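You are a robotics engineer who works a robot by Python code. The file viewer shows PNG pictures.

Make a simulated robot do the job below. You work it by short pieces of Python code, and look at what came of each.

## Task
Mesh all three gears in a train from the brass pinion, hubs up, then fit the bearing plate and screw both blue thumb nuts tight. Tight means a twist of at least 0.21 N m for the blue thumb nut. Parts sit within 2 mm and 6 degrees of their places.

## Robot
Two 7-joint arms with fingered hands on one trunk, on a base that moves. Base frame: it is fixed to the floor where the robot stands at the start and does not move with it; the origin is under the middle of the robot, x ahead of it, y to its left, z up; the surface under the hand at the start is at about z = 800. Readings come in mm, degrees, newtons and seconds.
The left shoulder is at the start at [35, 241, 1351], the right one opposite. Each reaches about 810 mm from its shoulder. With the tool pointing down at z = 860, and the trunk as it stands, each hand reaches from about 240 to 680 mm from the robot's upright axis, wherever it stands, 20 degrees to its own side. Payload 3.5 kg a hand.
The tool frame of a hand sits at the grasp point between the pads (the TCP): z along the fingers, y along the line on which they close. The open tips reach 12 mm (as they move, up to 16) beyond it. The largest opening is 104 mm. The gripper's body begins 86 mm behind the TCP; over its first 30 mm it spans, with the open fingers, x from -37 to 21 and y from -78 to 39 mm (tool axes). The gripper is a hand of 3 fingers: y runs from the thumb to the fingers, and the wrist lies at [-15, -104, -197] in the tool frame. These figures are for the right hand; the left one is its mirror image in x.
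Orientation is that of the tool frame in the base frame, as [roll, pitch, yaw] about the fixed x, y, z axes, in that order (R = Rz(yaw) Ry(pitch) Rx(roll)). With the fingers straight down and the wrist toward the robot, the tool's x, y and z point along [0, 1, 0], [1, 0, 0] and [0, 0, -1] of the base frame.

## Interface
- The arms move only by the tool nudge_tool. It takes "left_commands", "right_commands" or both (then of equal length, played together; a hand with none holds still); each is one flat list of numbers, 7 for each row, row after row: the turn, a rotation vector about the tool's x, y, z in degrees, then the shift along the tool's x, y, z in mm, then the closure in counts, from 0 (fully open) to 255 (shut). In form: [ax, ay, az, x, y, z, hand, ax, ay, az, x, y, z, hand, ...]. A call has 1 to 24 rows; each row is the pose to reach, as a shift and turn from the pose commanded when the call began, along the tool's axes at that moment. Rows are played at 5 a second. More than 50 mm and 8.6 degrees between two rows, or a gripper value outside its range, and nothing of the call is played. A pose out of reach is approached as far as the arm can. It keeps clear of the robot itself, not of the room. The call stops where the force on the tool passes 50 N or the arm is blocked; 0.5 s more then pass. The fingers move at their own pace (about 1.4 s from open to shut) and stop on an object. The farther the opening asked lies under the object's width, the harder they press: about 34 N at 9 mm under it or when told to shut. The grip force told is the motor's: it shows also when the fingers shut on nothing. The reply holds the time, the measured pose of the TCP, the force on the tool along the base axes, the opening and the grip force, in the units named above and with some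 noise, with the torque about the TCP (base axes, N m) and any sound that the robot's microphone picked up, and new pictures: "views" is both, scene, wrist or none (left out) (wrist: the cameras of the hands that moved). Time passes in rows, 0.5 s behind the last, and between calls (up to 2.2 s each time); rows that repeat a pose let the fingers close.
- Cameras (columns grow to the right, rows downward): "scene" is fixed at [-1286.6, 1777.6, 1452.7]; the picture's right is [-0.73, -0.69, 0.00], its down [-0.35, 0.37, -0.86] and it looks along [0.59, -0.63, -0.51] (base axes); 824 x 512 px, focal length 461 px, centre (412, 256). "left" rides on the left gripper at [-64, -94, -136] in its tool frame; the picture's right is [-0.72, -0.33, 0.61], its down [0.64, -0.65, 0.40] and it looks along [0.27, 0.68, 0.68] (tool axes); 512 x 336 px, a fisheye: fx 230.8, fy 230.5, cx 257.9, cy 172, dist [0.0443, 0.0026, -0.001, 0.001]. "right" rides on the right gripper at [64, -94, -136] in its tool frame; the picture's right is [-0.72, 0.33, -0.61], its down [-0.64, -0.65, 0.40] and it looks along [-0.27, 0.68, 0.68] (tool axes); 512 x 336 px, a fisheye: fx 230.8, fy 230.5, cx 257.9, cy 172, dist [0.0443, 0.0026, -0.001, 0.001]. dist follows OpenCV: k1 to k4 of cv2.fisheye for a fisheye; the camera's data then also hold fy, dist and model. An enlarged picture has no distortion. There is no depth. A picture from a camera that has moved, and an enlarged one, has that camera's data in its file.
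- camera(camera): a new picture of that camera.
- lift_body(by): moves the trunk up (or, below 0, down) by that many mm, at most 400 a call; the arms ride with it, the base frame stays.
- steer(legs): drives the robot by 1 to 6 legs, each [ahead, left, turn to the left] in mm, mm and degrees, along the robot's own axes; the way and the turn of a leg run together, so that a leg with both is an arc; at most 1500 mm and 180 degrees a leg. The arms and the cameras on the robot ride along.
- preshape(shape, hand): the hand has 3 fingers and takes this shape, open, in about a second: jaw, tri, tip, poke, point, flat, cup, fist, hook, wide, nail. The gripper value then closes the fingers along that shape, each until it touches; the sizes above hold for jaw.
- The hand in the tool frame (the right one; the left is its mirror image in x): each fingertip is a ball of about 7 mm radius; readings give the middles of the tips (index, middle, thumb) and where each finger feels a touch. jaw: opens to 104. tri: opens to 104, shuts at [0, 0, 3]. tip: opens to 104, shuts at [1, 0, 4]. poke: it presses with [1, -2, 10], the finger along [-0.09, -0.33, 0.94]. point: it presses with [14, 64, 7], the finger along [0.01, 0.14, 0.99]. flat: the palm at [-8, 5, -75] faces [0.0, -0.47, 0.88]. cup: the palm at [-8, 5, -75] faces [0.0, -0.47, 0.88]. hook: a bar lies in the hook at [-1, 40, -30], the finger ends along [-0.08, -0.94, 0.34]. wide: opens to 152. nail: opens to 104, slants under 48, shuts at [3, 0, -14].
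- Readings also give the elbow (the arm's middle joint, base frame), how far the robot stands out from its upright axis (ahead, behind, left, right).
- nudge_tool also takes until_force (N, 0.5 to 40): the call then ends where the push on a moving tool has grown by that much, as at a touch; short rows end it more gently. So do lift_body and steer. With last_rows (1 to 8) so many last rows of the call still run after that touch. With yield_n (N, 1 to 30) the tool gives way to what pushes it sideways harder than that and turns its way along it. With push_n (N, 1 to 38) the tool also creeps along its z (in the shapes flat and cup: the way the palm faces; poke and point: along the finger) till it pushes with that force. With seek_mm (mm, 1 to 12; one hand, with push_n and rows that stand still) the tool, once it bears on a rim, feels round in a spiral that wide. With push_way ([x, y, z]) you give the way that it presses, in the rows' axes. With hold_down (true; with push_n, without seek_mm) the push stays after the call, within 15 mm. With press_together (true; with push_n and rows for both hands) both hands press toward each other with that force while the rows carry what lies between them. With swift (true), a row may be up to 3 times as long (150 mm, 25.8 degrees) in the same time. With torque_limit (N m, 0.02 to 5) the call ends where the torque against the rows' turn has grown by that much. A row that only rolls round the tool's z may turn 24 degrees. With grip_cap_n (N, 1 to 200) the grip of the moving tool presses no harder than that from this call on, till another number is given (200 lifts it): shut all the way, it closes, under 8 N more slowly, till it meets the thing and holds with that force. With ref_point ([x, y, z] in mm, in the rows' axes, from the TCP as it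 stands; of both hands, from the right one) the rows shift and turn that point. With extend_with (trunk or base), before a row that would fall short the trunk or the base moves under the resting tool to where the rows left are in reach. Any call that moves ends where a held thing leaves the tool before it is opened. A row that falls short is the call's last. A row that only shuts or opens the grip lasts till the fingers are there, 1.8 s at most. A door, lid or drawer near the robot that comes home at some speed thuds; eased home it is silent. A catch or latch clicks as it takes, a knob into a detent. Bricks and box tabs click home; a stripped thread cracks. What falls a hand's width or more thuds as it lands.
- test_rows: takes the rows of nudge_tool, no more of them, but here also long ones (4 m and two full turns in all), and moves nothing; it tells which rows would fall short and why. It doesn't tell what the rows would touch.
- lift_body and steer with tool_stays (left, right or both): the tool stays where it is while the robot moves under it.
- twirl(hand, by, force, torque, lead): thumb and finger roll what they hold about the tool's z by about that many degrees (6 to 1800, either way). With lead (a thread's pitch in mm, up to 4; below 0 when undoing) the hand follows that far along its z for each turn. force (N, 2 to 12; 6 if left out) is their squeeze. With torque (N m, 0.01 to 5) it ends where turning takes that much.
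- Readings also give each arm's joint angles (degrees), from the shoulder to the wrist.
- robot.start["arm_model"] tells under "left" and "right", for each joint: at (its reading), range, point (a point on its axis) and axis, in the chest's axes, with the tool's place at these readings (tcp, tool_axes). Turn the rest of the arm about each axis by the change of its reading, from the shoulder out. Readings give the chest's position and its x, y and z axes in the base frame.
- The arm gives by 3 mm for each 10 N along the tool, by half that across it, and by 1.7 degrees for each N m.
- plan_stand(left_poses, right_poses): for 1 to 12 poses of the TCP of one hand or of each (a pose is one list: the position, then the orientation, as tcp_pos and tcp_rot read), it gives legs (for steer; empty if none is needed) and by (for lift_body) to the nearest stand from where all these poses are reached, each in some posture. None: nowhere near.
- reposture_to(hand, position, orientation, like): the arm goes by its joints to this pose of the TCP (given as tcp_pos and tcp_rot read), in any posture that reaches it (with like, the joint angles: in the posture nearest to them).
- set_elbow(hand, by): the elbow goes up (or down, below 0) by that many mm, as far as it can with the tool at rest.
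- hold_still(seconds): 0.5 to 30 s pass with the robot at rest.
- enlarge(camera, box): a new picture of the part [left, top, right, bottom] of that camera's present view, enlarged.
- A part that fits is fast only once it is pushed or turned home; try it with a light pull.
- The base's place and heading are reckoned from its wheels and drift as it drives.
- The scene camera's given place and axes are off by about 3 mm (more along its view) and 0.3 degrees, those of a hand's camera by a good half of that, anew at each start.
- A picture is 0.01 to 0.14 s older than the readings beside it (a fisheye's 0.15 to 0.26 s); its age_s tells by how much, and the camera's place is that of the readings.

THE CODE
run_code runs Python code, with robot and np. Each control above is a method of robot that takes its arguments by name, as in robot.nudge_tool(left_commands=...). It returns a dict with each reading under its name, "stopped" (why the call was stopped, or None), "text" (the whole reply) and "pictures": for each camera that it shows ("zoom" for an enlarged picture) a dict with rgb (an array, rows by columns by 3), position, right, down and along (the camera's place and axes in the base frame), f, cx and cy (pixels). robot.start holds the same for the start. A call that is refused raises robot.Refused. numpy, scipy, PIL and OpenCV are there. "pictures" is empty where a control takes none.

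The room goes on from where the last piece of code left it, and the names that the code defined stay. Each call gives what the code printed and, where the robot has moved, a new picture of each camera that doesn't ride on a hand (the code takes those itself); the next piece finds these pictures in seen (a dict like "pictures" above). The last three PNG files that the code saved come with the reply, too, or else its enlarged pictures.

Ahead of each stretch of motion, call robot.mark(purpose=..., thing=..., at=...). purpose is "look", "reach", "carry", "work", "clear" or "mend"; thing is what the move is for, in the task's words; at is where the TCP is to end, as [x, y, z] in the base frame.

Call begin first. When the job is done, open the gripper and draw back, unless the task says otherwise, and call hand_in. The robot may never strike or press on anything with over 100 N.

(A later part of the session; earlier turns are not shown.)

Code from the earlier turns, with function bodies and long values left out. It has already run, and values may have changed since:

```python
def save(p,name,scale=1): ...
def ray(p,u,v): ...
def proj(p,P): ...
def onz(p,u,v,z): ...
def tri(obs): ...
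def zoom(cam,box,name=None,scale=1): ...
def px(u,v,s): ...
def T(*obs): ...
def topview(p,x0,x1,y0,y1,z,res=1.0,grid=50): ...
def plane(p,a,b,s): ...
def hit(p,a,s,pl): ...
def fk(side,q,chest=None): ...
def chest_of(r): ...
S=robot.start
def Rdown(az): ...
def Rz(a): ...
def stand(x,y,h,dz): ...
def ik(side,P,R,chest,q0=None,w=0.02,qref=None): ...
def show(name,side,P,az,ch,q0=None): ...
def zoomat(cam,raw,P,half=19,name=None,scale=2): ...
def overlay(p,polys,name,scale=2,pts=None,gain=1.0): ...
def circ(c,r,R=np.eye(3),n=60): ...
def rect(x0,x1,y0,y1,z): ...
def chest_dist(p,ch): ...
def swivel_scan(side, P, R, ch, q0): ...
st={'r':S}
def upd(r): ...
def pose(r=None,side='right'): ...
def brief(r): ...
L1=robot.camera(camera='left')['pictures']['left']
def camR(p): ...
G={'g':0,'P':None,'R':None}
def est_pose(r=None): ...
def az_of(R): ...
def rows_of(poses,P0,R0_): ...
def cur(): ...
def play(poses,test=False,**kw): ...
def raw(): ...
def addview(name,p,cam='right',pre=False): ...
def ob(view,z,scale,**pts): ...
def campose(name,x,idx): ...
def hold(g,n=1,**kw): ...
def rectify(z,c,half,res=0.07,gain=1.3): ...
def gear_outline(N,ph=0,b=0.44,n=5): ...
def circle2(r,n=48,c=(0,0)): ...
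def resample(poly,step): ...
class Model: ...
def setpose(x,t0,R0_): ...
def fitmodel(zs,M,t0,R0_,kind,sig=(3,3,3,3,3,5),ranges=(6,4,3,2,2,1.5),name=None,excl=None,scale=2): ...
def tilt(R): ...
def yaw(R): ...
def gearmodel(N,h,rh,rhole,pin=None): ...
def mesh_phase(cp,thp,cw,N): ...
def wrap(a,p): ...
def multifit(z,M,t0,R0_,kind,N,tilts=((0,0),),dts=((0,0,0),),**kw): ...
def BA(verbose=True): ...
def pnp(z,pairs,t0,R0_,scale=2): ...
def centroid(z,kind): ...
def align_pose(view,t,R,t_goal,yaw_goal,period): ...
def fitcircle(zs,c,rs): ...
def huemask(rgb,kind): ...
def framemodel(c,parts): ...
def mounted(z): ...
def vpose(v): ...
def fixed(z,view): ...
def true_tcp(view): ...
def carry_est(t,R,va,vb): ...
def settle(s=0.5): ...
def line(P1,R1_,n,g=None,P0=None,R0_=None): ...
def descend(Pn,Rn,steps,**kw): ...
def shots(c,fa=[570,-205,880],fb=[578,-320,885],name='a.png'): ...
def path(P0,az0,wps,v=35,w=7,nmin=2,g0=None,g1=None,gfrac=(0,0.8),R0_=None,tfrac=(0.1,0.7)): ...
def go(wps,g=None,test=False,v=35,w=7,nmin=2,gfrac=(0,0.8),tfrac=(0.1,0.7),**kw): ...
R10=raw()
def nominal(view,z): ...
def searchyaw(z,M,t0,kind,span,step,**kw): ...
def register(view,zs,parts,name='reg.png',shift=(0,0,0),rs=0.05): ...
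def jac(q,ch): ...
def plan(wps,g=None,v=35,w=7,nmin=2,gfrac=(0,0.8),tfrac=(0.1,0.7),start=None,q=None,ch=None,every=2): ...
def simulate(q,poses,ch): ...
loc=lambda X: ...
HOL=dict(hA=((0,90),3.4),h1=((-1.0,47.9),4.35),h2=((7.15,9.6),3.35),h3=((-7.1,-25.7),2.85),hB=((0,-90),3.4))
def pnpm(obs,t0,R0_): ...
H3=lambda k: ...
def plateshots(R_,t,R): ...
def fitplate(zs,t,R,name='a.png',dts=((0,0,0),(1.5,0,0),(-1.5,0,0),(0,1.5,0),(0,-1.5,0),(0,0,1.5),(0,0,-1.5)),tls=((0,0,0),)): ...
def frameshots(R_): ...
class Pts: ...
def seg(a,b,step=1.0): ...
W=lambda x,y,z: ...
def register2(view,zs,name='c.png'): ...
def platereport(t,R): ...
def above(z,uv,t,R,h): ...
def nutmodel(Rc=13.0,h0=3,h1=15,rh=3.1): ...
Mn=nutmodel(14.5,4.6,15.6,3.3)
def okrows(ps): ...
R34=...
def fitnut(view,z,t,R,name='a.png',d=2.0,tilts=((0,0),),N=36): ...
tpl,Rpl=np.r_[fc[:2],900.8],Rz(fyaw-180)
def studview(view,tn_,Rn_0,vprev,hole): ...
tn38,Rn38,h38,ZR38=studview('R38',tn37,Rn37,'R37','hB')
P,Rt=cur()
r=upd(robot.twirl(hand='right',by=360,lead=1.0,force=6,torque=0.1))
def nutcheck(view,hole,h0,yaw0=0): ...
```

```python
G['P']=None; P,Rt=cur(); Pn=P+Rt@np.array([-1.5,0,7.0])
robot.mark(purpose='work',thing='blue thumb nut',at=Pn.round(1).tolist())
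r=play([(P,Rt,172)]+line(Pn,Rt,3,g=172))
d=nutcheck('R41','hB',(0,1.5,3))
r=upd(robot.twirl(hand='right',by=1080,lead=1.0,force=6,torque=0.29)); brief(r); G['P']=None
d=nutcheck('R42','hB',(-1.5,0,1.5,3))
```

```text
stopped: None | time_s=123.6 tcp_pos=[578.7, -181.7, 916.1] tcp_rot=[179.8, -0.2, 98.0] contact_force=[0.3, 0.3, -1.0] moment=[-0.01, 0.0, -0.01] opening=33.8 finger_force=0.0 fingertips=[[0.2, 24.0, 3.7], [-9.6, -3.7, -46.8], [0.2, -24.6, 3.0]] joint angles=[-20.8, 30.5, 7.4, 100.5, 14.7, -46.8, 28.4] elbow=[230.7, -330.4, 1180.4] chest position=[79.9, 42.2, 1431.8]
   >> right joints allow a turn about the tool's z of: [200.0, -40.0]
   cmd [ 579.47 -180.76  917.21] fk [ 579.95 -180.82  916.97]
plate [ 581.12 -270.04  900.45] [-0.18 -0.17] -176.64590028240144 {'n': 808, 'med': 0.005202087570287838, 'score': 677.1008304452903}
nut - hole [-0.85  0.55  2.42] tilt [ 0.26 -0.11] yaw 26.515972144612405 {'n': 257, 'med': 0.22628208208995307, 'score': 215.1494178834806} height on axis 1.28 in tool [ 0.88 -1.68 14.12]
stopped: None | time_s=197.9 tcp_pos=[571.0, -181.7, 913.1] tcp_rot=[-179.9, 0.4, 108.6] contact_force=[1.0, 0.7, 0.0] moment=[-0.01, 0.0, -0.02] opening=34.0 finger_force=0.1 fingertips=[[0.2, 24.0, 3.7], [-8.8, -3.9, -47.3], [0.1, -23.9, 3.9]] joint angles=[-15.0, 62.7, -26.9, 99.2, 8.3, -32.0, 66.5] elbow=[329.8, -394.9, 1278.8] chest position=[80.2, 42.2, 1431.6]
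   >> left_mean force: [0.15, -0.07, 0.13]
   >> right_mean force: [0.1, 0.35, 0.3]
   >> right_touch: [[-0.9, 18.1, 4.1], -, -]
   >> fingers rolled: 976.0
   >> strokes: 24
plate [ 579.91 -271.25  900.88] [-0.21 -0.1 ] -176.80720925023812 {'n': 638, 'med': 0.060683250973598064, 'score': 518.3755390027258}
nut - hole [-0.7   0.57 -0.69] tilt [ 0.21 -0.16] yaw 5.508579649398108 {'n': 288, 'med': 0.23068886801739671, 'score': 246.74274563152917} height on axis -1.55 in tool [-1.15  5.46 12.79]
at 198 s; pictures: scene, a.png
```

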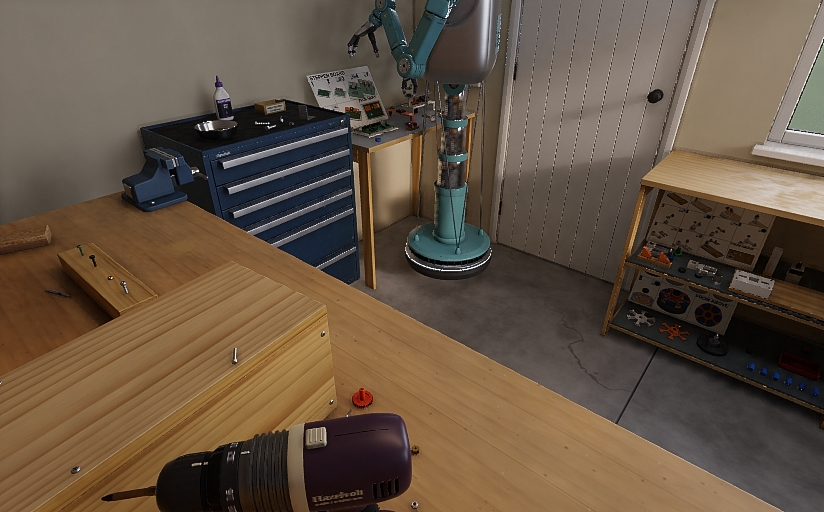

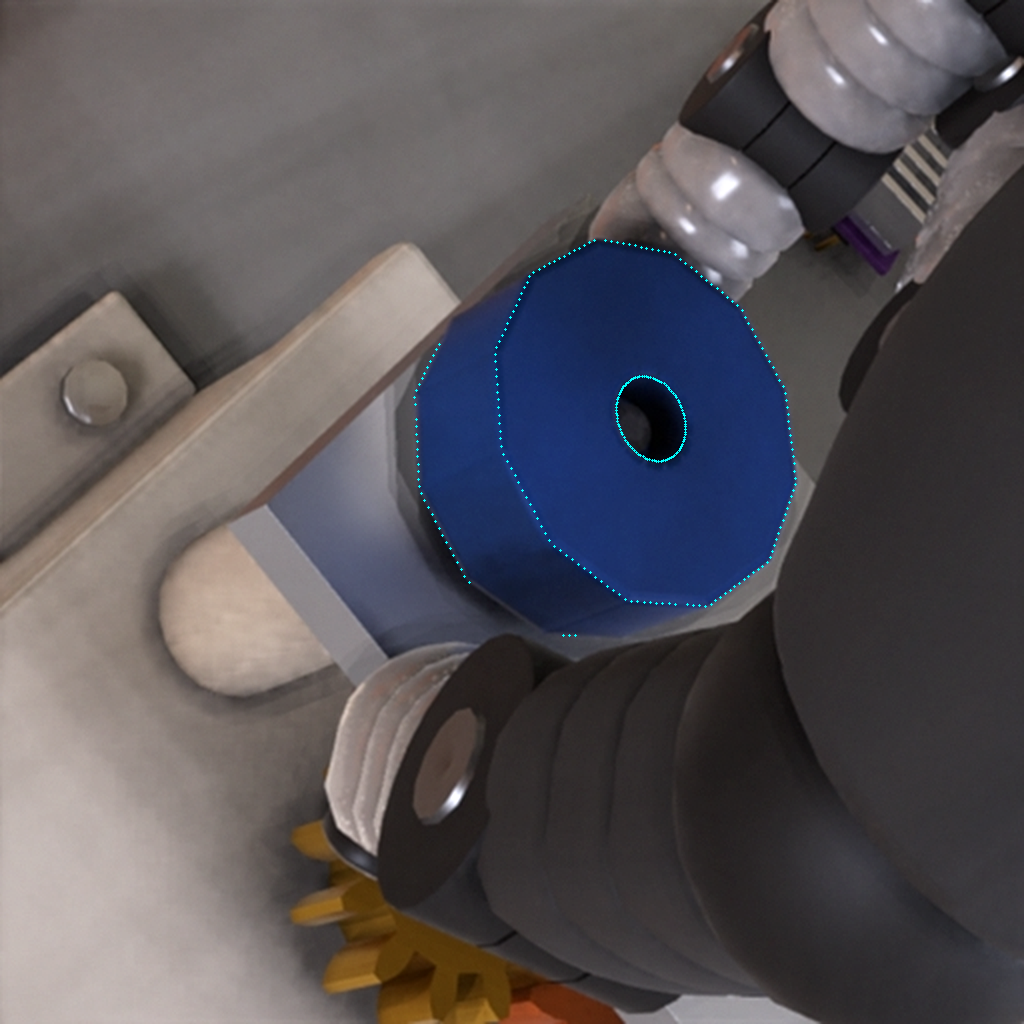

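```python
print(r['text']); print([k for k in r if k not in S])
```

```text
time_s: 197.9
left_tcp_pos: [375.8, 316.2, 1180.8]
left_tcp_rot: [180.0, 0.0, 119.5]
left_contact_force: [-0.9, 0.0, 0.3]
left_mean force: [0.15, -0.07, 0.13]
left_moment: [0.04, -0.06, 0.01]
left_opening: 103.7
left_finger_force: 0.1
left_shape: jaw
left_fingertips: [[-6.3, 57.8, 3.2], [11.5, 59.3, 4.1], [-0.4, -58.7, 2.2]]
left_joint angles: [22.0, -1.4, -28.9, 128.7, -9.7, -115.0, 23.5]
left_elbow: [104.4, 306.0, 1160.5]
right_tcp_pos: [571.0, -181.7, 913.1]
right_tcp_rot: [-179.9, 0.4, 108.6]
right_contact_force: [1.0, 0.7, 0.0]
right_mean force: [0.1, 0.35, 0.3]
right_moment: [-0.01, 0.0, -0.02]
right_opening: 34.0
right_finger_force: 0.1
right_shape: tip
right_fingertips: [[0.2, 24.0, 3.7], [-8.8, -3.9, -47.3], [0.1, -23.9, 3.9]]
right_touch: [[-0.9, 18.1, 4.1], -, -]
right_joint angles: [-15.0, 62.7, -26.9, 99.2, 8.3, -32.0, 66.5]
right_elbow: [329.8, -394.9, 1278.8]
trunk travel left (down, up): [-526.0, 228.0]
robot x, y, heading: [72.8, 34.8, 29.5]
stands out: [475.0, 240.0, 300.0, 575.0]
chest position: [80.2, 42.2, 1431.6]
chest axes: [[0.8704, 0.4921, -0.0167], [-0.4922, 0.8705, 0.0001], [0.0145, 0.0081, 0.9999]]
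fingers rolled: 976.0
strokes: 24
['left_mean force', 'right_mean force', 'right_touch', 'fingers rolled', 'strokes']
at 198 s; pictures: none, as the robot has not moved
```

```python
G['P']=None; G['g']=172; P,Rt=cur()
nut_tool=np.array([-1.15,5.46,0])+Rt.T@np.array([0.7,-0.57,0]); print(nut_tool)
Pn=P+Rt@(nut_tool-[0,-1.0,0])+[0,0,0.8]
robot.mark(purpose='work',thing='blue thumb nut',at=Pn.round(1).tolist())
r=play(line(Pn,Rt,3))
r=upd(robot.set_elbow(hand='right',by=-115)); brief(r); G['P']=None
d=nutcheck('R43','hB',(-1.5,0))
P,Rt=cur()
o=simulate(st['r']['right_joint angles'],[(P,Rz(-a)@Rt,0) for a in range(6,91,6)],chest_of(st['r']))
for q,el in o[2::3]: print(np.round(q),np.round(el),round(chest_dist(el,chest_of(st['r']))))
```

```text
[-1.91  5.94  0.  ]
stopped: None | time_s=198.9 tcp_pos=[579.3, -181.3, 915.5] tcp_rot=[-179.9, 0.4, 108.6] contact_force=[0.5, -0.4, -0.1] moment=[0.05, 0.0, -0.02] opening=33.4 finger_force=0.0 fingertips=[[0.2, 24.0, 3.7], [-8.8, -3.9, -47.3], [-1.1, -24.0, 3.0]] joint angles=[-13.3, 62.9, -27.8, 98.2, 10.0, -31.7, 65.3] elbow=[333.4, -394.9, 1278.6] chest position=[79.9, 42.2, 1431.6]
   >> right joints allow a turn about the tool's z of: [200.0, -20.0]
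   cmd [ 579.05 -180.52  914.01] fk [ 579.16 -179.94  914.38]
stopped: None | time_s=200.6 tcp_pos=[579.6, -181.4, 915.6] tcp_rot=[-179.8, 0.3, 108.6] contact_force=[0.0, -0.6, 1.0] moment=[0.04, 0.0, -0.01] opening=33.8 finger_force=0.2 fingertips=[[0.2, 24.0, 3.7], [-8.5, -3.8, -47.0], [0.4, -24.1, 2.6]] joint angles=[-19.0, 24.3, 15.2, 98.2, 27.0, -47.2, 0.8] elbow=[223.2, -303.4, 1164.0] chest position=[80.1, 42.0, 1431.7]
plate [ 580.93 -271.11  903.24] [-0.39  0.14] -176.79217398346944 {'n': 575, 'med': 0.004374504696352692, 'score': 492.2767275719756}
nut - hole [-0.74  0.48 -0.55] tilt [0.01 0.24] yaw 5.598193807753211 {'n': 264, 'med': 0.2455724534093329, 'score': 224.25933582978382} height on axis -1.58 in tool [ 0.04 -0.58 13.32]
[-15.  12.  20. 101.   7. -54.  15.] [ 203. -249. 1143.] 139
[-10.   2.  24. 102. -11. -59.  28.] [ 198. -191. 1131.] 86
[ -4.  -6.  28. 100. -27. -64.  41.] [ 208. -139. 1129.] 45
[  4. -11.  31.  95. -41. -69.  56.] [ 227. -100. 1134.] 21
[ 11. -13.  35.  89. -51. -76.  71.] [ 255.  -74. 1143.] 16
at 201 s; pictures: scene, a.png
```

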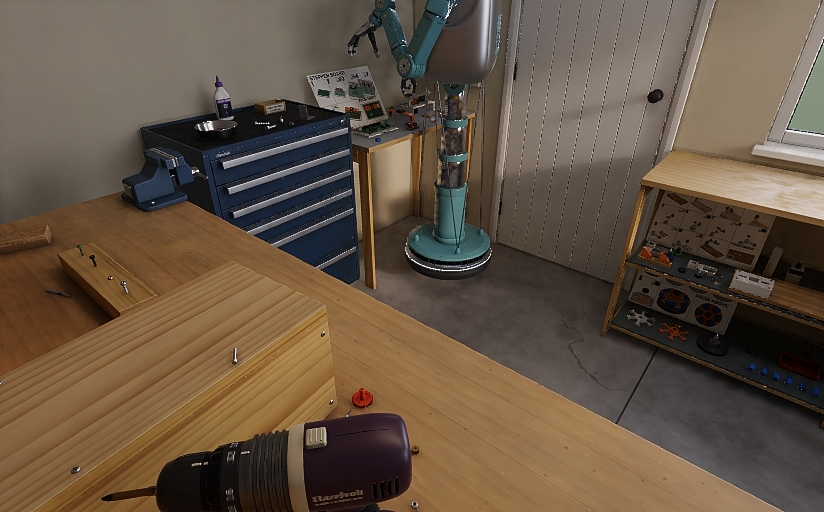

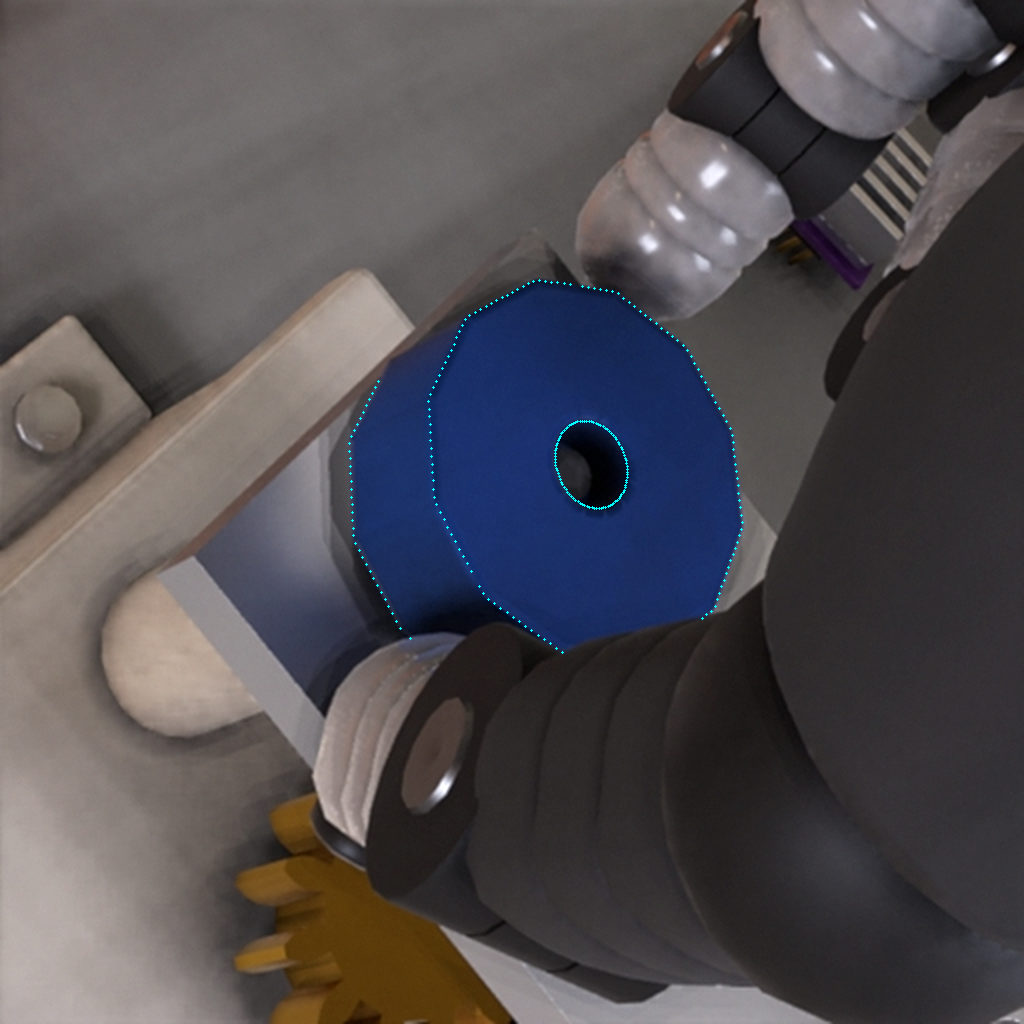

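```python
P,Rt=cur()
robot.mark(purpose='work',thing='blue thumb nut',at=P.round(1).tolist())
r=hold(255,grip_cap_n=22)
def turn(angles,lim,ref=(0,0,0),lead=0.0,g=255):
    rows=[]
    for a in angles: rows+=[0,0,float(a),0,0,float(lead*a/360),g]
    r=upd(robot.nudge_tool(right_commands=rows,torque_limit=lim,ref_point=list(ref))); brief(r); G['P']=None; return r
r=turn(np.arange(1,25)*2.5,0.27,ref=(-0.5,-0.6,0))
d=nutcheck('R44','hB',(-1.5,))
```

```text
stopped: None | time_s=202.1 tcp_pos=[579.7, -181.8, 915.5] tcp_rot=[-179.8, 0.4, 108.6] contact_force=[0.6, -2.1, 0.5] moment=[-0.03, -0.06, -0.06] opening=22.7 finger_force=21.8 fingertips=[[1.9, 16.9, 4.6], [-8.7, -4.6, -52.2], [-0.2, -20.0, 1.9]] joint angles=[-19.1, 24.4, 15.1, 98.1, 26.9, -47.1, 0.9] elbow=[224.0, -306.7, 1165.8] chest position=[79.9, 42.1, 1431.6]
   >> left_mean force: [-0.13, 0.15, 0.0]
   >> right_mean force: [-0.38, -0.25, -0.09]
   >> right_touch: [[2.2, 11.9, 3.4], -, [0.2, -14.7, 2.1]]
   >> right joints allow a turn about the tool's z of: [40.0, -180.0]
   cmd [ 579.69 -180.72  915.19] fk [ 578.98 -180.99  913.86]
stopped: stopped in row 6 (right hand): the torque grew by the amount asked; the commanded pose is now the measured one | time_s=204.7 tcp_pos=[579.3, -181.1, 914.2] tcp_rot=[-179.8, 0.1, 96.8] contact_force=[-0.1, 0.7, 0.4] moment=[-0.01, 0.02, 0.25] opening=20.8 finger_force=21.8 fingertips=[[1.8, 15.6, 3.7], [-8.6, -1.9, -58.1], [-3.1, -21.1, 2.7]] joint angles=[-16.9, 16.2, 18.5, 100.3, 14.0, -51.3, 10.5] elbow=[207.3, -268.3, 1148.8] chest position=[79.9, 42.0, 1431.7]
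   >> right_touch: [[0.2, 12.0, 3.2], -, [-2.0, -16.1, 2.5]]
   >> right joints allow a turn about the tool's z of: [30.0, -190.0]
   >> stopped in row 6 (right hand): the torque grew by the amount asked; the commanded pose is now the measured one
plate [ 582.21 -270.11  902.29] [-0.17 -0.2 ] -175.9805907117217 {'n': 853, 'med': 0.006531379097773807, 'score': 716.2262693415285}
nut - hole [-0.58  0.39 -0.74] tilt [ 0.02 -0.01] yaw 5.590624714335359 {'n': 234, 'med': 0.25132351891718824, 'score': 185.6500262603435} height on axis -1.57 in tool [-0.25 -0.97 13.39]
at 205 s; pictures: scene, a.png
```

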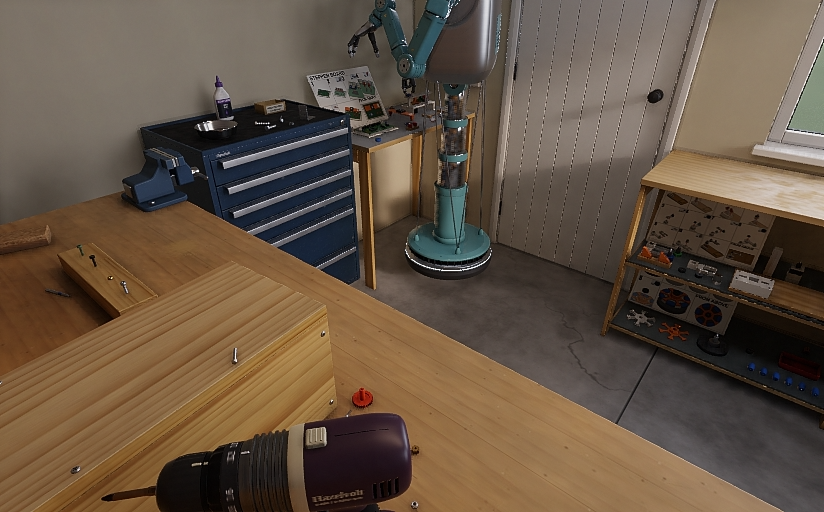

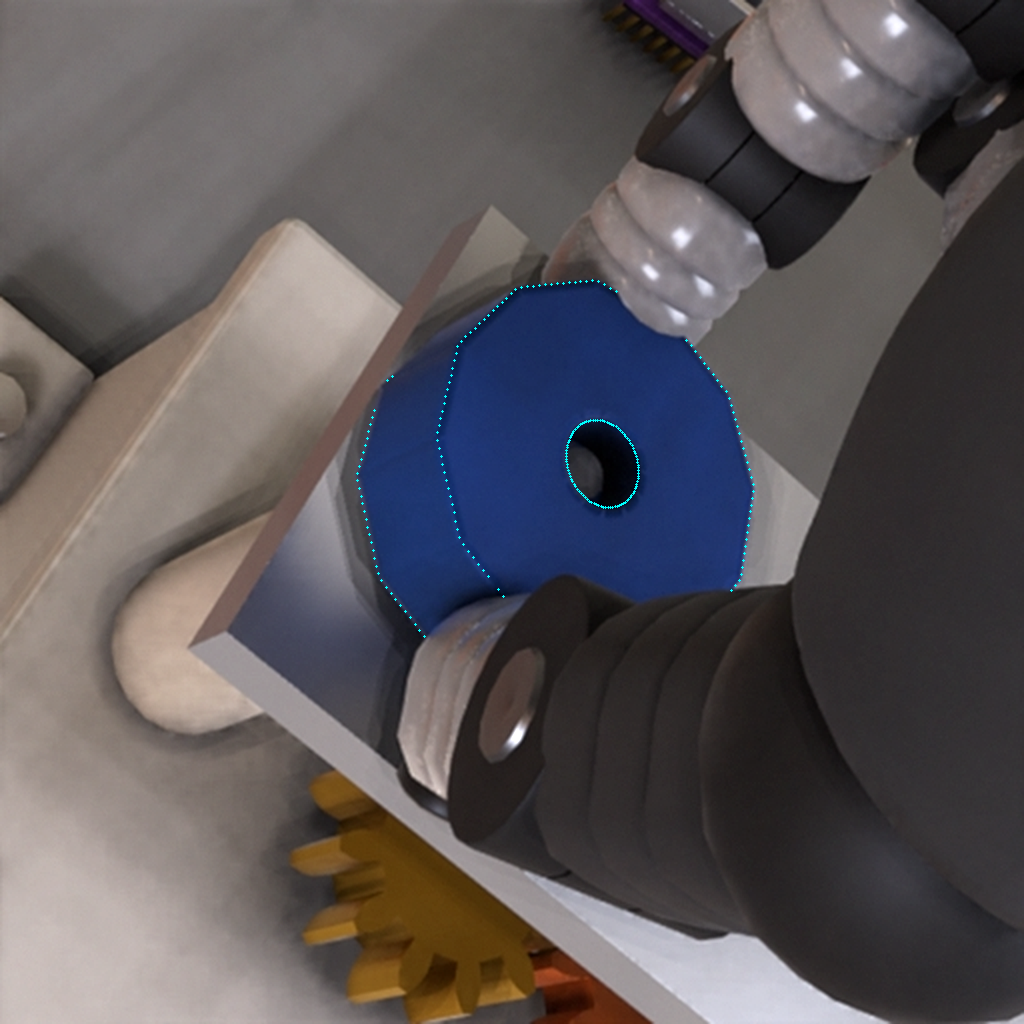

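```python
robot.mark(purpose='work',thing='blue thumb nut',at=cur()[0].round(1).tolist())
r=turn(np.arange(1,7)*1.0,0.07,ref=(-0.5,-0.6,0))
r=upd(robot.hold_still(seconds=0.5)); print(r['right_moment'],r['right_mean force'],r['right_tcp_rot'])
d=nutcheck('R45','hB',(-1.5,))
```

```text
stopped: stopped in row 4 (right hand): the torque grew by the amount asked; the commanded pose is now the measured one | time_s=205.9 tcp_pos=[579.2, -181.2, 914.1] tcp_rot=[180.0, 0.0, 95.4] contact_force=[1.5, -1.6, 0.1] moment=[0.03, -0.01, 0.35] opening=20.5 finger_force=21.9 fingertips=[[0.1, 16.2, 3.1], [-8.6, -1.9, -58.1], [-1.6, -20.3, 1.1]] joint angles=[-16.6, 15.2, 18.9, 100.5, 12.4, -51.6, 11.6] elbow=[205.6, -264.2, 1148.7] chest position=[80.0, 42.0, 1431.6]
   >> right_touch: [[-0.5, 11.6, 2.2], -, [0.4, -16.7, 1.8]]
   >> right joints allow a turn about the tool's z of: [30.0, -200.0]
   >> stopped in row 4 (right hand): the torque grew by the amount asked; the commanded pose is now the measured one
[0.0, -0.01, 0.31] [0.64, -1.33, -0.16] [180.0, 0.0, 95.4]
plate [ 580.61 -270.24  901.2 ] [-0.15 -0.16] -176.86242234445876 {'n': 893, 'med': 0.005695869443300297, 'score': 755.5670472580579}
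nut - hole [-0.37  0.3  -1.  ] tilt [-0.14  0.1 ] yaw 29.48840037945394 {'n': 228, 'med': 0.24989686577908976, 'score': 179.06939083900835} height on axis -1.62 in tool [-0.41 -1.   13.61]
at 206 s; pictures: scene, a.png
```

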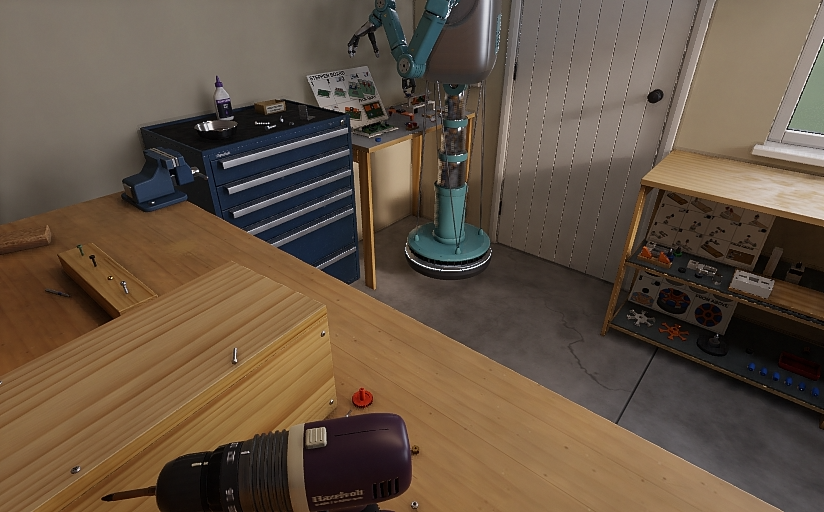

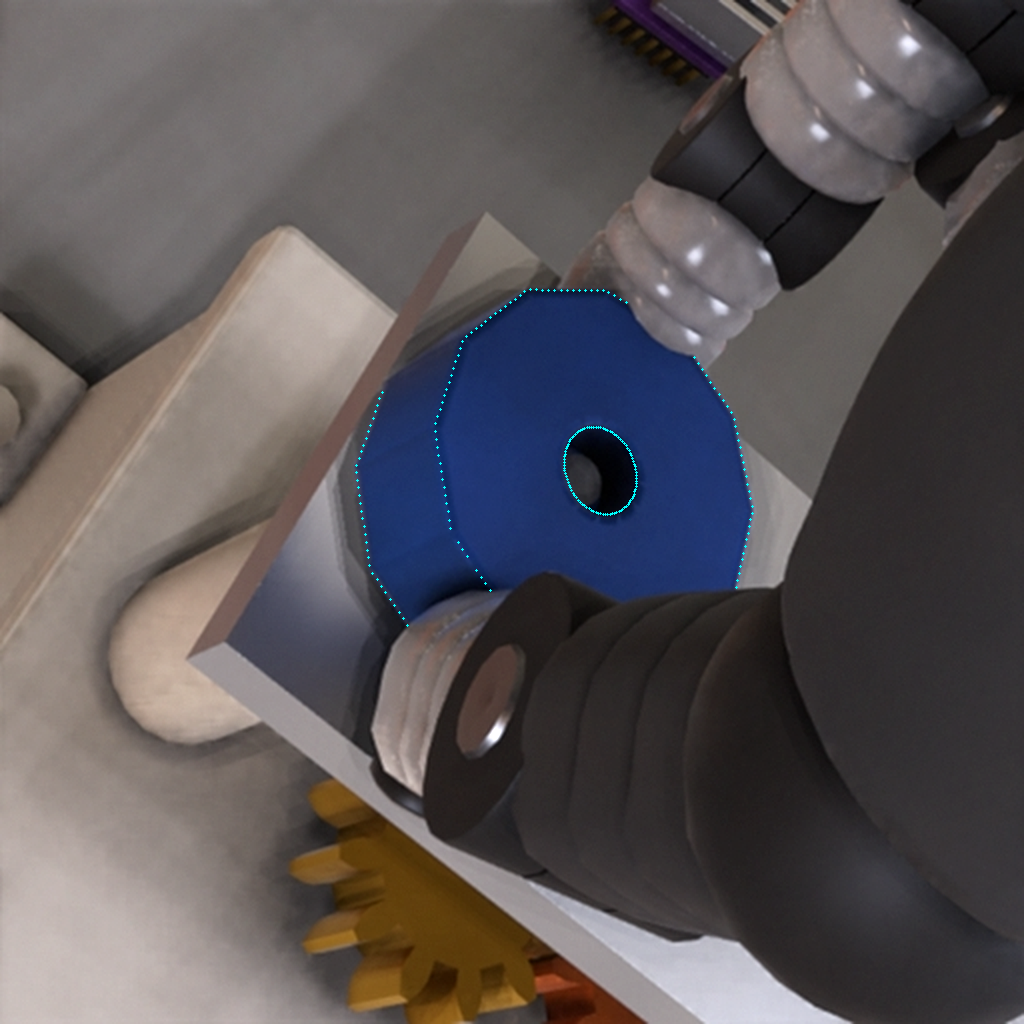

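```python
print('handle end',T((R34,632,163,2),(R10,456,8,2)),'cabinet/table corner',T((R34,467,204,2),(R10,316,88,2)))
G['P']=None; G['g']=255; P,Rt=cur()
wp=[[P[0],P[1],P[2]+22,5.4],[530,-95,940,20],[420,110,920,60],[330,285,868,81],[320.8,305.4,845,81.5]]
ps,q1=plan(wp,g=148,gfrac=(0,0.01),v=40,every=3); okrows(ps); t=play(ps,test=True)
ps2,q2=plan([[320.8,305.4,814,81.5]],start=ps[-1][:2],q=q1,every=9)
ps3,q3=plan([[322,303,842,81],[440,100,915,52],[520,-170,945,10],[575,-335,945,-8],[589,-361,937,-10]],start=ps2[-1][:2],q=q2,v=40,every=4)
```

```text
handle end (array([  63.19, -453.29, 1196.9 ]), [5.7, 5.7]) cabinet/table corner (array([271.87, 402.57, 800.52]), [1.27, 1.27])
rows 18
   [ 579. -181.  933.] 5 [-17.  16.  20. 104.  13. -55.  12.] elbow [ 205. -269. 1150.] chest 157
   [527. -90. 940.] 21 [-20.  13.   9. 113.  11. -57.   7.] elbow [ 182. -261. 1149.] chest 139
   [471.  14. 933.] 42 [-18.  13.  -7. 114.  11. -56.  -1.] elbow [ 189. -247. 1143.] chest 130
   [416. 118. 919.] 61 [-10.   9. -22. 106.  10. -56. -10.] elbow [ 209. -203. 1132.] chest 102
   [360. 224. 895.] 76 [  1.  -1. -34.  88.   9. -52. -16.] elbow [ 225. -129. 1130.] chest 46
   [324. 298. 855.] 81 [ 10. -12. -38.  62.   7. -40. -18.] elbow [ 234.  -56. 1147.] chest -13
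   [321. 305. 845.] 82 [ 11. -14. -38.  56.   6. -37. -18.] elbow [ 236.  -44. 1151.] chest -17
max step 47.1 7.4 18
every row is in reach
right fingertips at the last pose, as now bent (base frame): [[327.0, 323.0, 840.0], [333.0, 304.0, 902.0], [323.0, 287.0, 842.0]]
rows 4
   [321. 305. 835.] 82 [ 12. -14. -38.  52.   7. -34. -18.] elbow [ 239.  -39. 1153.] chest -16
   [321. 305. 814.] 82 [ 15. -16. -38.  43.   9. -28. -19.] elbow [ 247.  -25. 1160.] chest -10
rows 23
   [321. 304. 831.] 81 [ 13. -14. -38.  51.   7. -33. -18.] elbow [ 240.  -38. 1154.] chest -16
   [378. 215. 893.] 68 [ -1.  -2. -30.  88.   4. -51. -11.] elbow [ 216. -127. 1130.] chest 39
   [453.  65. 921.] 47 [-14.   9. -13. 109.   6. -55.  -2.] elbow [ 192. -216. 1135.] chest 105
   [495. -82. 941.] 23 [-25.  12.   7. 118.   9. -56.   8.] elbow [ 157. -266. 1155.] chest 131
   [ 538. -229.  945.] 3 [-29.  17.  25. 112.  18. -53.  13.] elbow [ 161. -302. 1171.] chest 165
   [ 583. -351.  941.] -9 [-26.  26.  35.  94.  28. -49.  13.] elbow [ 202. -333. 1185.] chest 212
   [ 589. -361.  937.] -10 [-25.  27.  35.  91.  29. -48.  12.] elbow [ 209. -335. 1186.] chest 217
at 206 s; pictures: scene
```

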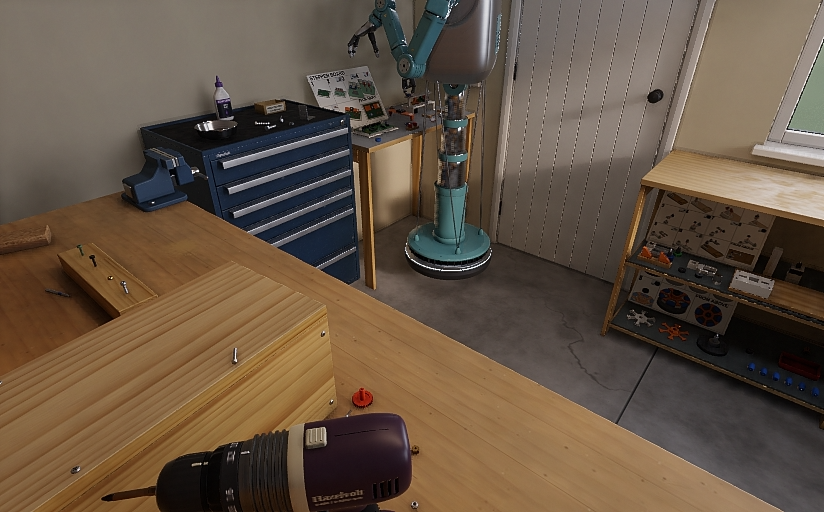

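```python
pl=plane(L1,(548,240),(557,510),2); print(hit(R34,(632,163),2,pl),hit(R34,(720,245),2,pl),hit(R10,(456,8),2,pl))
t=play(ps+ps2,test=True)
```

```text
[338.41 443.13 886.54] [433.91 446.98 892.06] [336.73 445.2  883.16]
every row is in reach
right fingertips at the last pose, as now bent (base frame): [[327.0, 323.0, 809.0], [333.0, 304.0, 871.0], [323.0, 287.0, 811.0]]
at 206 s; pictures: scene
```

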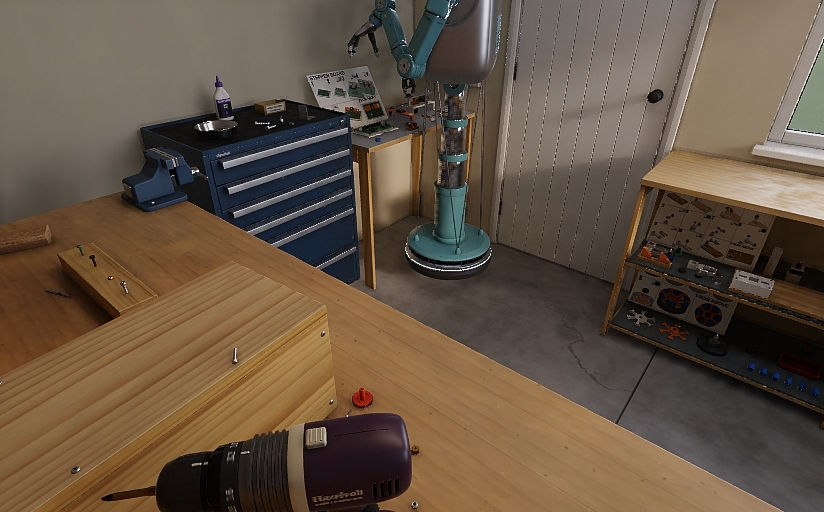

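```python
robot.mark(purpose='clear',thing='blue thumb nut',at=(P+[0,0,22]).round(1).tolist())
r=hold(148)
G['P']=None; P,Rt=cur()
wp=[[P[0],P[1],P[2]+22,az_of(Rt)],[530,-95,940,20],[420,110,920,60],[330,285,868,81],[320.8,305.4,845,81.5]]
ps,q1=plan(wp,v=40,every=30)
if okrows(ps):
    robot.mark(purpose='reach',thing='blue thumb nut',at=[320.8,305.4,845])
    r=play(ps)
    G['P']=None
    R46=raw(); nominal('R46',R46); ZR46=zoomat('right',R46,[319,304,808],40)
    b=searchyaw(fixed(ZR46,'R46'),Mn,np.array([318.5,303,799.5]),'blue',30,5)
    tn46,Rn46=fitnut('R46',ZR46,b[0],b[1],d=2.5,N=72)
```

```text
stopped: None | time_s=207.8 tcp_pos=[579.2, -181.0, 914.2] tcp_rot=[-180.0, 0.0, 94.9] contact_force=[0.5, -0.3, 0.4] moment=[-0.01, -0.01, -0.01] opening=43.6 finger_force=0.1 fingertips=[[0.3, 29.5, 4.1], [-9.1, -4.1, -48.7], [0.4, -30.3, 3.1]] joint angles=[-16.5, 14.8, 19.0, 100.6, 11.8, -51.8, 12.0] elbow=[203.5, -262.2, 1148.0] chest position=[79.9, 42.2, 1431.6]
   >> left_mean force: [0.07, 0.0, 0.12]
   >> right_mean force: [0.24, -0.32, 0.39]
   >> right joints allow a turn about the tool's z of: [30.0, -200.0]
   cmd [ 579.47 -180.54  914.26] fk [ 579.36 -179.6   914.27]
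rows 18
   [ 579. -180.  933.] 5 [-17.  16.  20. 104.  13. -55.  12.] elbow [ 204. -267. 1149.] chest 156
   [321. 305. 845.] 82 [ 11. -14. -38.  56.   7. -37. -18.] elbow [ 236.  -44. 1151.] chest -17
max step 47.0 7.4 18
stopped: None | time_s=211.8 tcp_pos=[318.8, 303.7, 845.0] tcp_rot=[-179.6, 0.1, 171.7] contact_force=[-0.4, 0.2, 0.3] moment=[0.05, 0.0, 0.0] opening=43.6 finger_force=0.1 fingertips=[[0.3, 29.5, 4.1], [-9.5, -3.7, -47.2], [0.4, -30.3, 3.1]] joint angles=[21.1, -5.8, -61.4, 55.9, 12.2, -34.9, 5.5] elbow=[288.9, -51.2, 1154.7] chest position=[79.8, 42.2, 1431.7]
   >> right joints allow a turn about the tool's z of: [0.0, -40.0]
   cmd [320.8 305.4 845. ] fk [319.99 305.56 844.18]
nut [318.52 302.94 799.42] [ 0.24 -0.69] 6.975626390399834 {'n': 275, 'med': 0.24322516271489267, 'score': 227.59525694698678} in tool [-1.86  0.59 45.19]
at 212 s; pictures: scene, a.png
```

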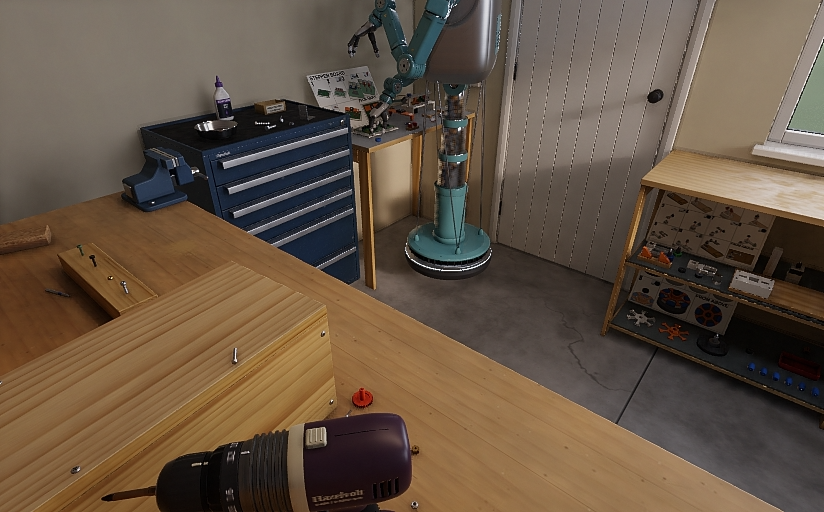

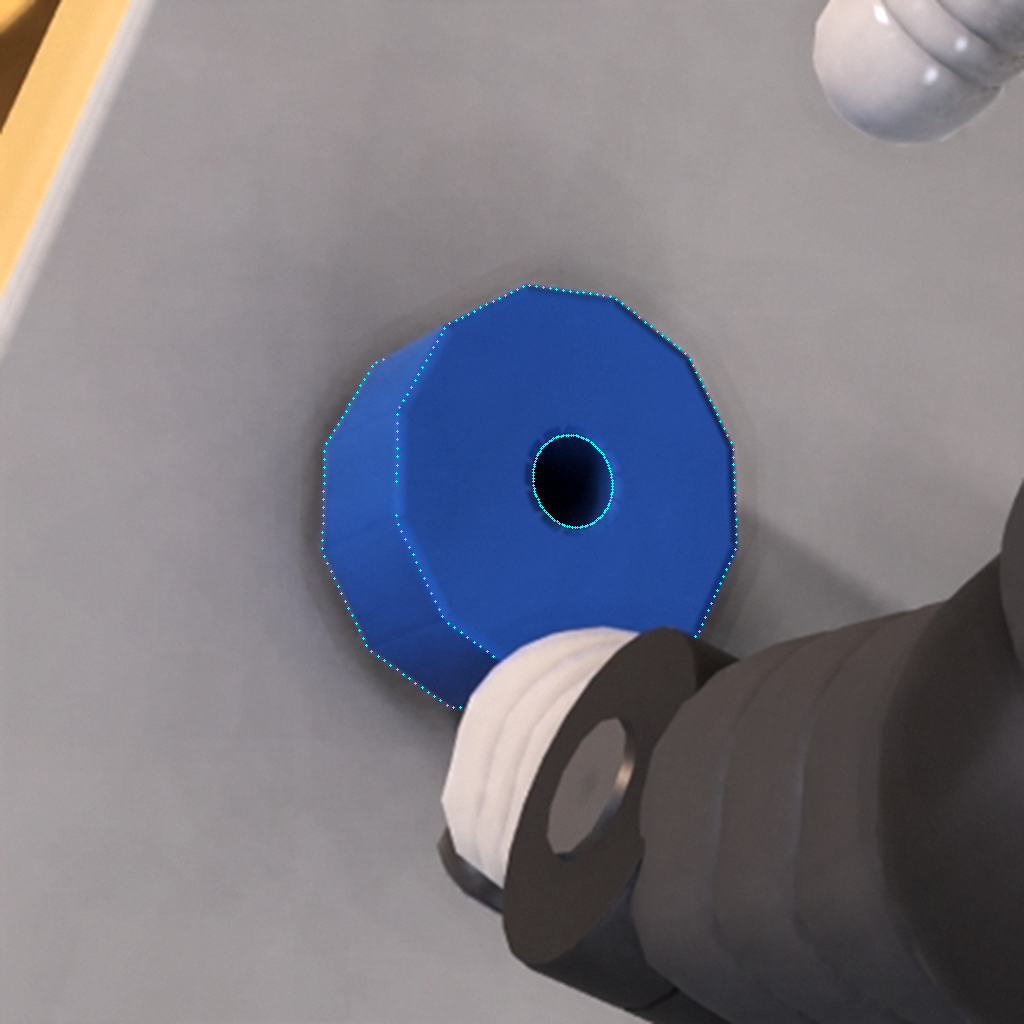

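```python
P,Rt=cur(); it=Rt.T@(tn46-true_tcp('R46'))
azn=az_of(Rt)+wrap(yaw(Rn46)+15-az_of(Rt),30); tgt=P+Rt@it-Rdown(azn)@np.array([0.1,-1.0,14.2]); print(tgt,azn)
robot.mark(purpose='reach',thing='blue thumb nut',at=tgt.round(1).tolist())
r=go([[tgt[0],tgt[1],tgt[2]+16,azn],[*tgt,azn]],v=10)
R47=raw(); nominal('R47',R47); ZR47=zoomat('right',R47,tn46+[0,0,10],42); tn47,Rn47=fitnut('R47',ZR47,tn46,Rn46,N=72)
it=cur()[1].T@(tn47-true_tcp('R47'))
if np.abs(it-[0.1,-1.0,14.4]).max()<1.5:
    r=hold(255,grip_cap_n=6)
    R48=raw(); nominal('R48',R48); ZR48=zoomat('right',R48,tn46+[0,0,10],42); tn48,Rn48=fitnut('R48',ZR48,tn47,Rn47,N=72)
    P,Rt=cur(); off=Rt.T@(tn48-true_tcp('R48'))
    for azb in (-10,-25):
        ps3,q3=plan([[P[0]+1,P[1]-2,842,81],[440,100,915,52],[515,-170,945,8],[575,-335,945,azb+2],[589,-361,937,azb]],v=40,every=4); okrows(ps3)
```

```text
[321.59 305.6  813.6 ] 81.97562639039984
rows 7
stopped: None | time_s=213.7 tcp_pos=[322.3, 306.3, 813.8] tcp_rot=[179.7, -0.1, 171.6] contact_force=[-0.2, -0.2, 0.5] moment=[0.01, 0.02, 0.0] opening=43.6 finger_force=0.0 fingertips=[[0.3, 29.5, 4.1], [-9.5, -3.7, -47.2], [0.4, -30.3, 3.1]] joint angles=[28.2, -8.3, -76.2, 41.1, 17.4, -22.6, 16.2] elbow=[302.2, -27.1, 1174.9] chest position=[79.9, 42.1, 1432.3]
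   >> right joints allow a turn about the tool's z of: [0.0, 0.0]
   cmd [321.59 305.6  813.6 ] fk [322.28 307.29 813.54]
nut [318.11 302.14 799.47] [ 0.51 -0.09] 6.426608982011059 {'n': 292, 'med': 0.03789405039173907, 'score': 255.55402491225294} in tool [-0.06 -1.65 12.89]
at 214 s; pictures: scene, a.png
```

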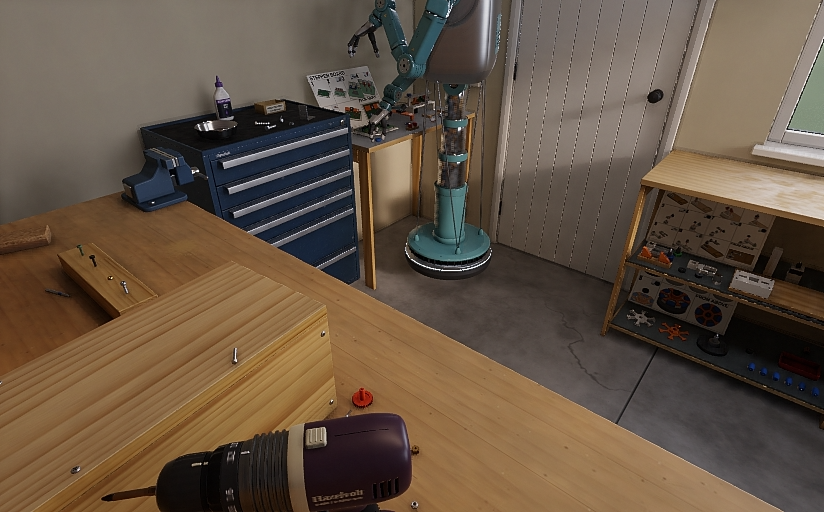

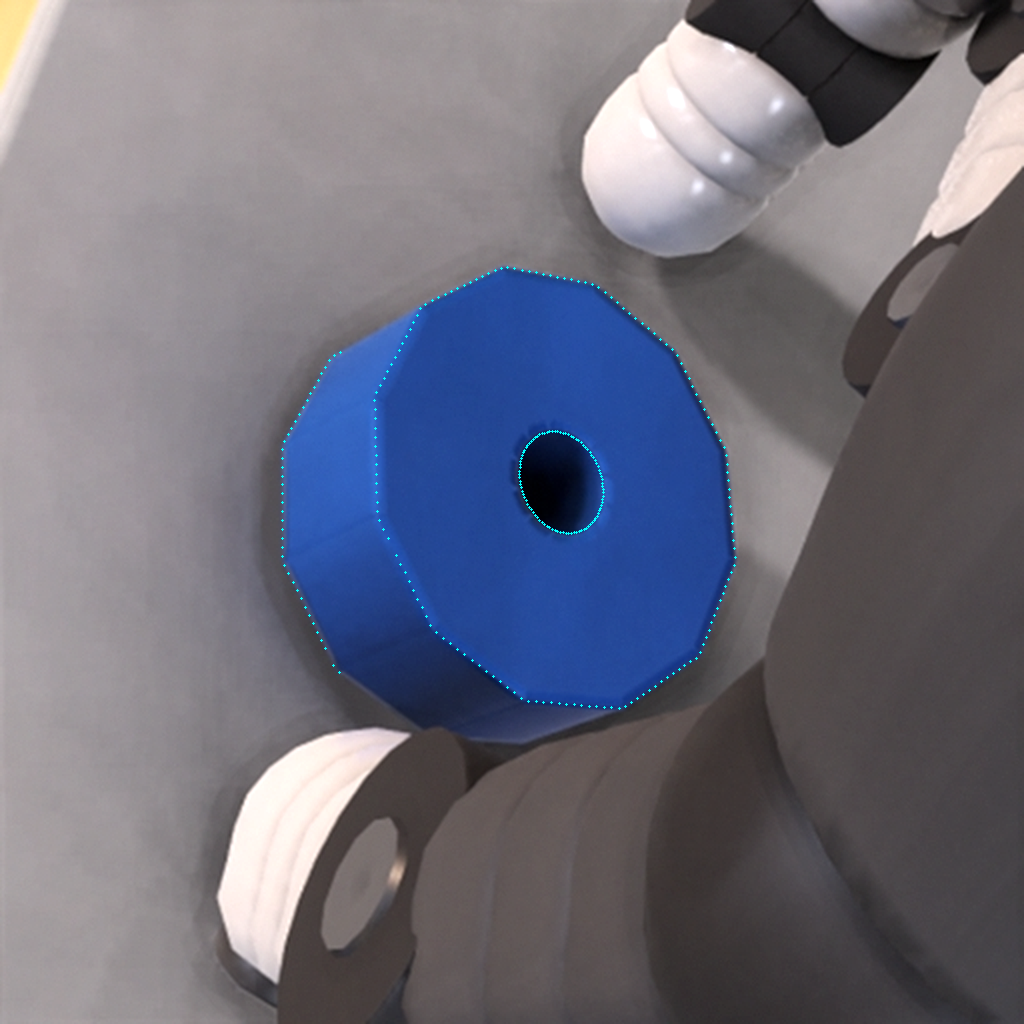

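```python
robot.mark(purpose='reach',thing='blue thumb nut',at=[321.6,305.6,814.6])
P,Rt=cur()
play([(P+[0,0,0.8],Rt,255)],grip_cap_n=6)
r=upd(robot.hold_still(seconds=0.5)) if False else None
R48=raw(); nominal('R48',R48); Z=zoomat('right',R48,tn46+[0,0,10],42); tn48,Rn48=fitnut('R48',Z,tn47,Rn47,N=72)
Rt=cur()[1]; off=Rt.T@(tn48-true_tcp('R48')); print(off)
print(st['r']['text'])
```

```text
stopped: None | time_s=215.4 tcp_pos=[322.7, 305.4, 814.8] tcp_rot=[179.6, 0.0, 171.5] contact_force=[-0.4, 0.7, 0.4] moment=[0.03, 0.0, -0.02] opening=23.4 finger_force=5.6 fingertips=[[0.4, 15.9, 3.8], [-8.3, -4.2, -51.2], [-0.6, -22.1, 2.9]] joint angles=[29.4, -7.7, -79.3, 41.8, 17.5, -22.7, 19.7] elbow=[308.9, -25.3, 1174.2] chest position=[79.9, 42.2, 1431.9]
   >> right_touch: [[0.6, 11.0, 4.4], -, [-0.7, -15.8, 3.7]]
   >> right joints allow a turn about the tool's z of: [0.0, 0.0]
   cmd [321.59 305.6  814.4 ] fk [323.23 306.69 814.02]
nut [318.82 302.55 798.93] [ 0.25 -0.8 ] 7.913672482224045 {'n': 237, 'med': 0.23767757845239124, 'score': 203.98744512447456} in tool [-0.06 -1.53 13.72]
[-0.06 -1.53 13.72]
time_s: 215.4
left_tcp_pos: [375.6, 316.2, 1180.8]
left_tcp_rot: [180.0, 0.0, 119.5]
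left_contact_force: [0.6, 0.2, 0.3]
left_moment: [0.01, 0.0, -0.04]
left_opening: 103.7
left_finger_force: 0.1
left_shape: jaw
left_fingertips: [[-6.3, 57.8, 3.2], [11.5, 59.3, 4.1], [-0.4, -58.7, 2.2]]
left_joint angles: [22.0, -1.4, -28.9, 128.7, -9.7, -114.9, 23.5]
left_elbow: [101.4, 305.5, 1156.7]
right_tcp_pos: [322.7, 305.4, 814.8]
right_tcp_rot: [179.6, 0.0, 171.5]
right_contact_force: [-0.4, 0.7, 0.4]
right_moment: [0.03, 0.0, -0.02]
right_opening: 23.4
right_finger_force: 5.6
right_shape: tip
right_fingertips: [[0.4, 15.9, 3.8], [-8.3, -4.2, -51.2], [-0.6, -22.1, 2.9]]
right_touch: [[0.6, 11.0, 4.4], -, [-0.7, -15.8, 3.7]]
right_joint angles: [29.4, -7.7, -79.3, 41.8, 17.5, -22.7, 19.7]
right_elbow: [308.9, -25.3, 1174.2]
right joints allow a turn about the tool's z of: [0.0, 0.0]
trunk travel left (down, up): [-526.0, 228.0]
robot x, y, heading: [72.8, 34.7, 29.5]
stands out: [475.0, 240.0, 300.0, 300.0]
chest position: [79.9, 42.2, 1431.9]
chest axes: [[0.8704, 0.4921, -0.0165], [-0.4922, 0.8705, 0.0], [0.0143, 0.0081, 0.9999]]
at 215 s; pictures: scene, a.png
```

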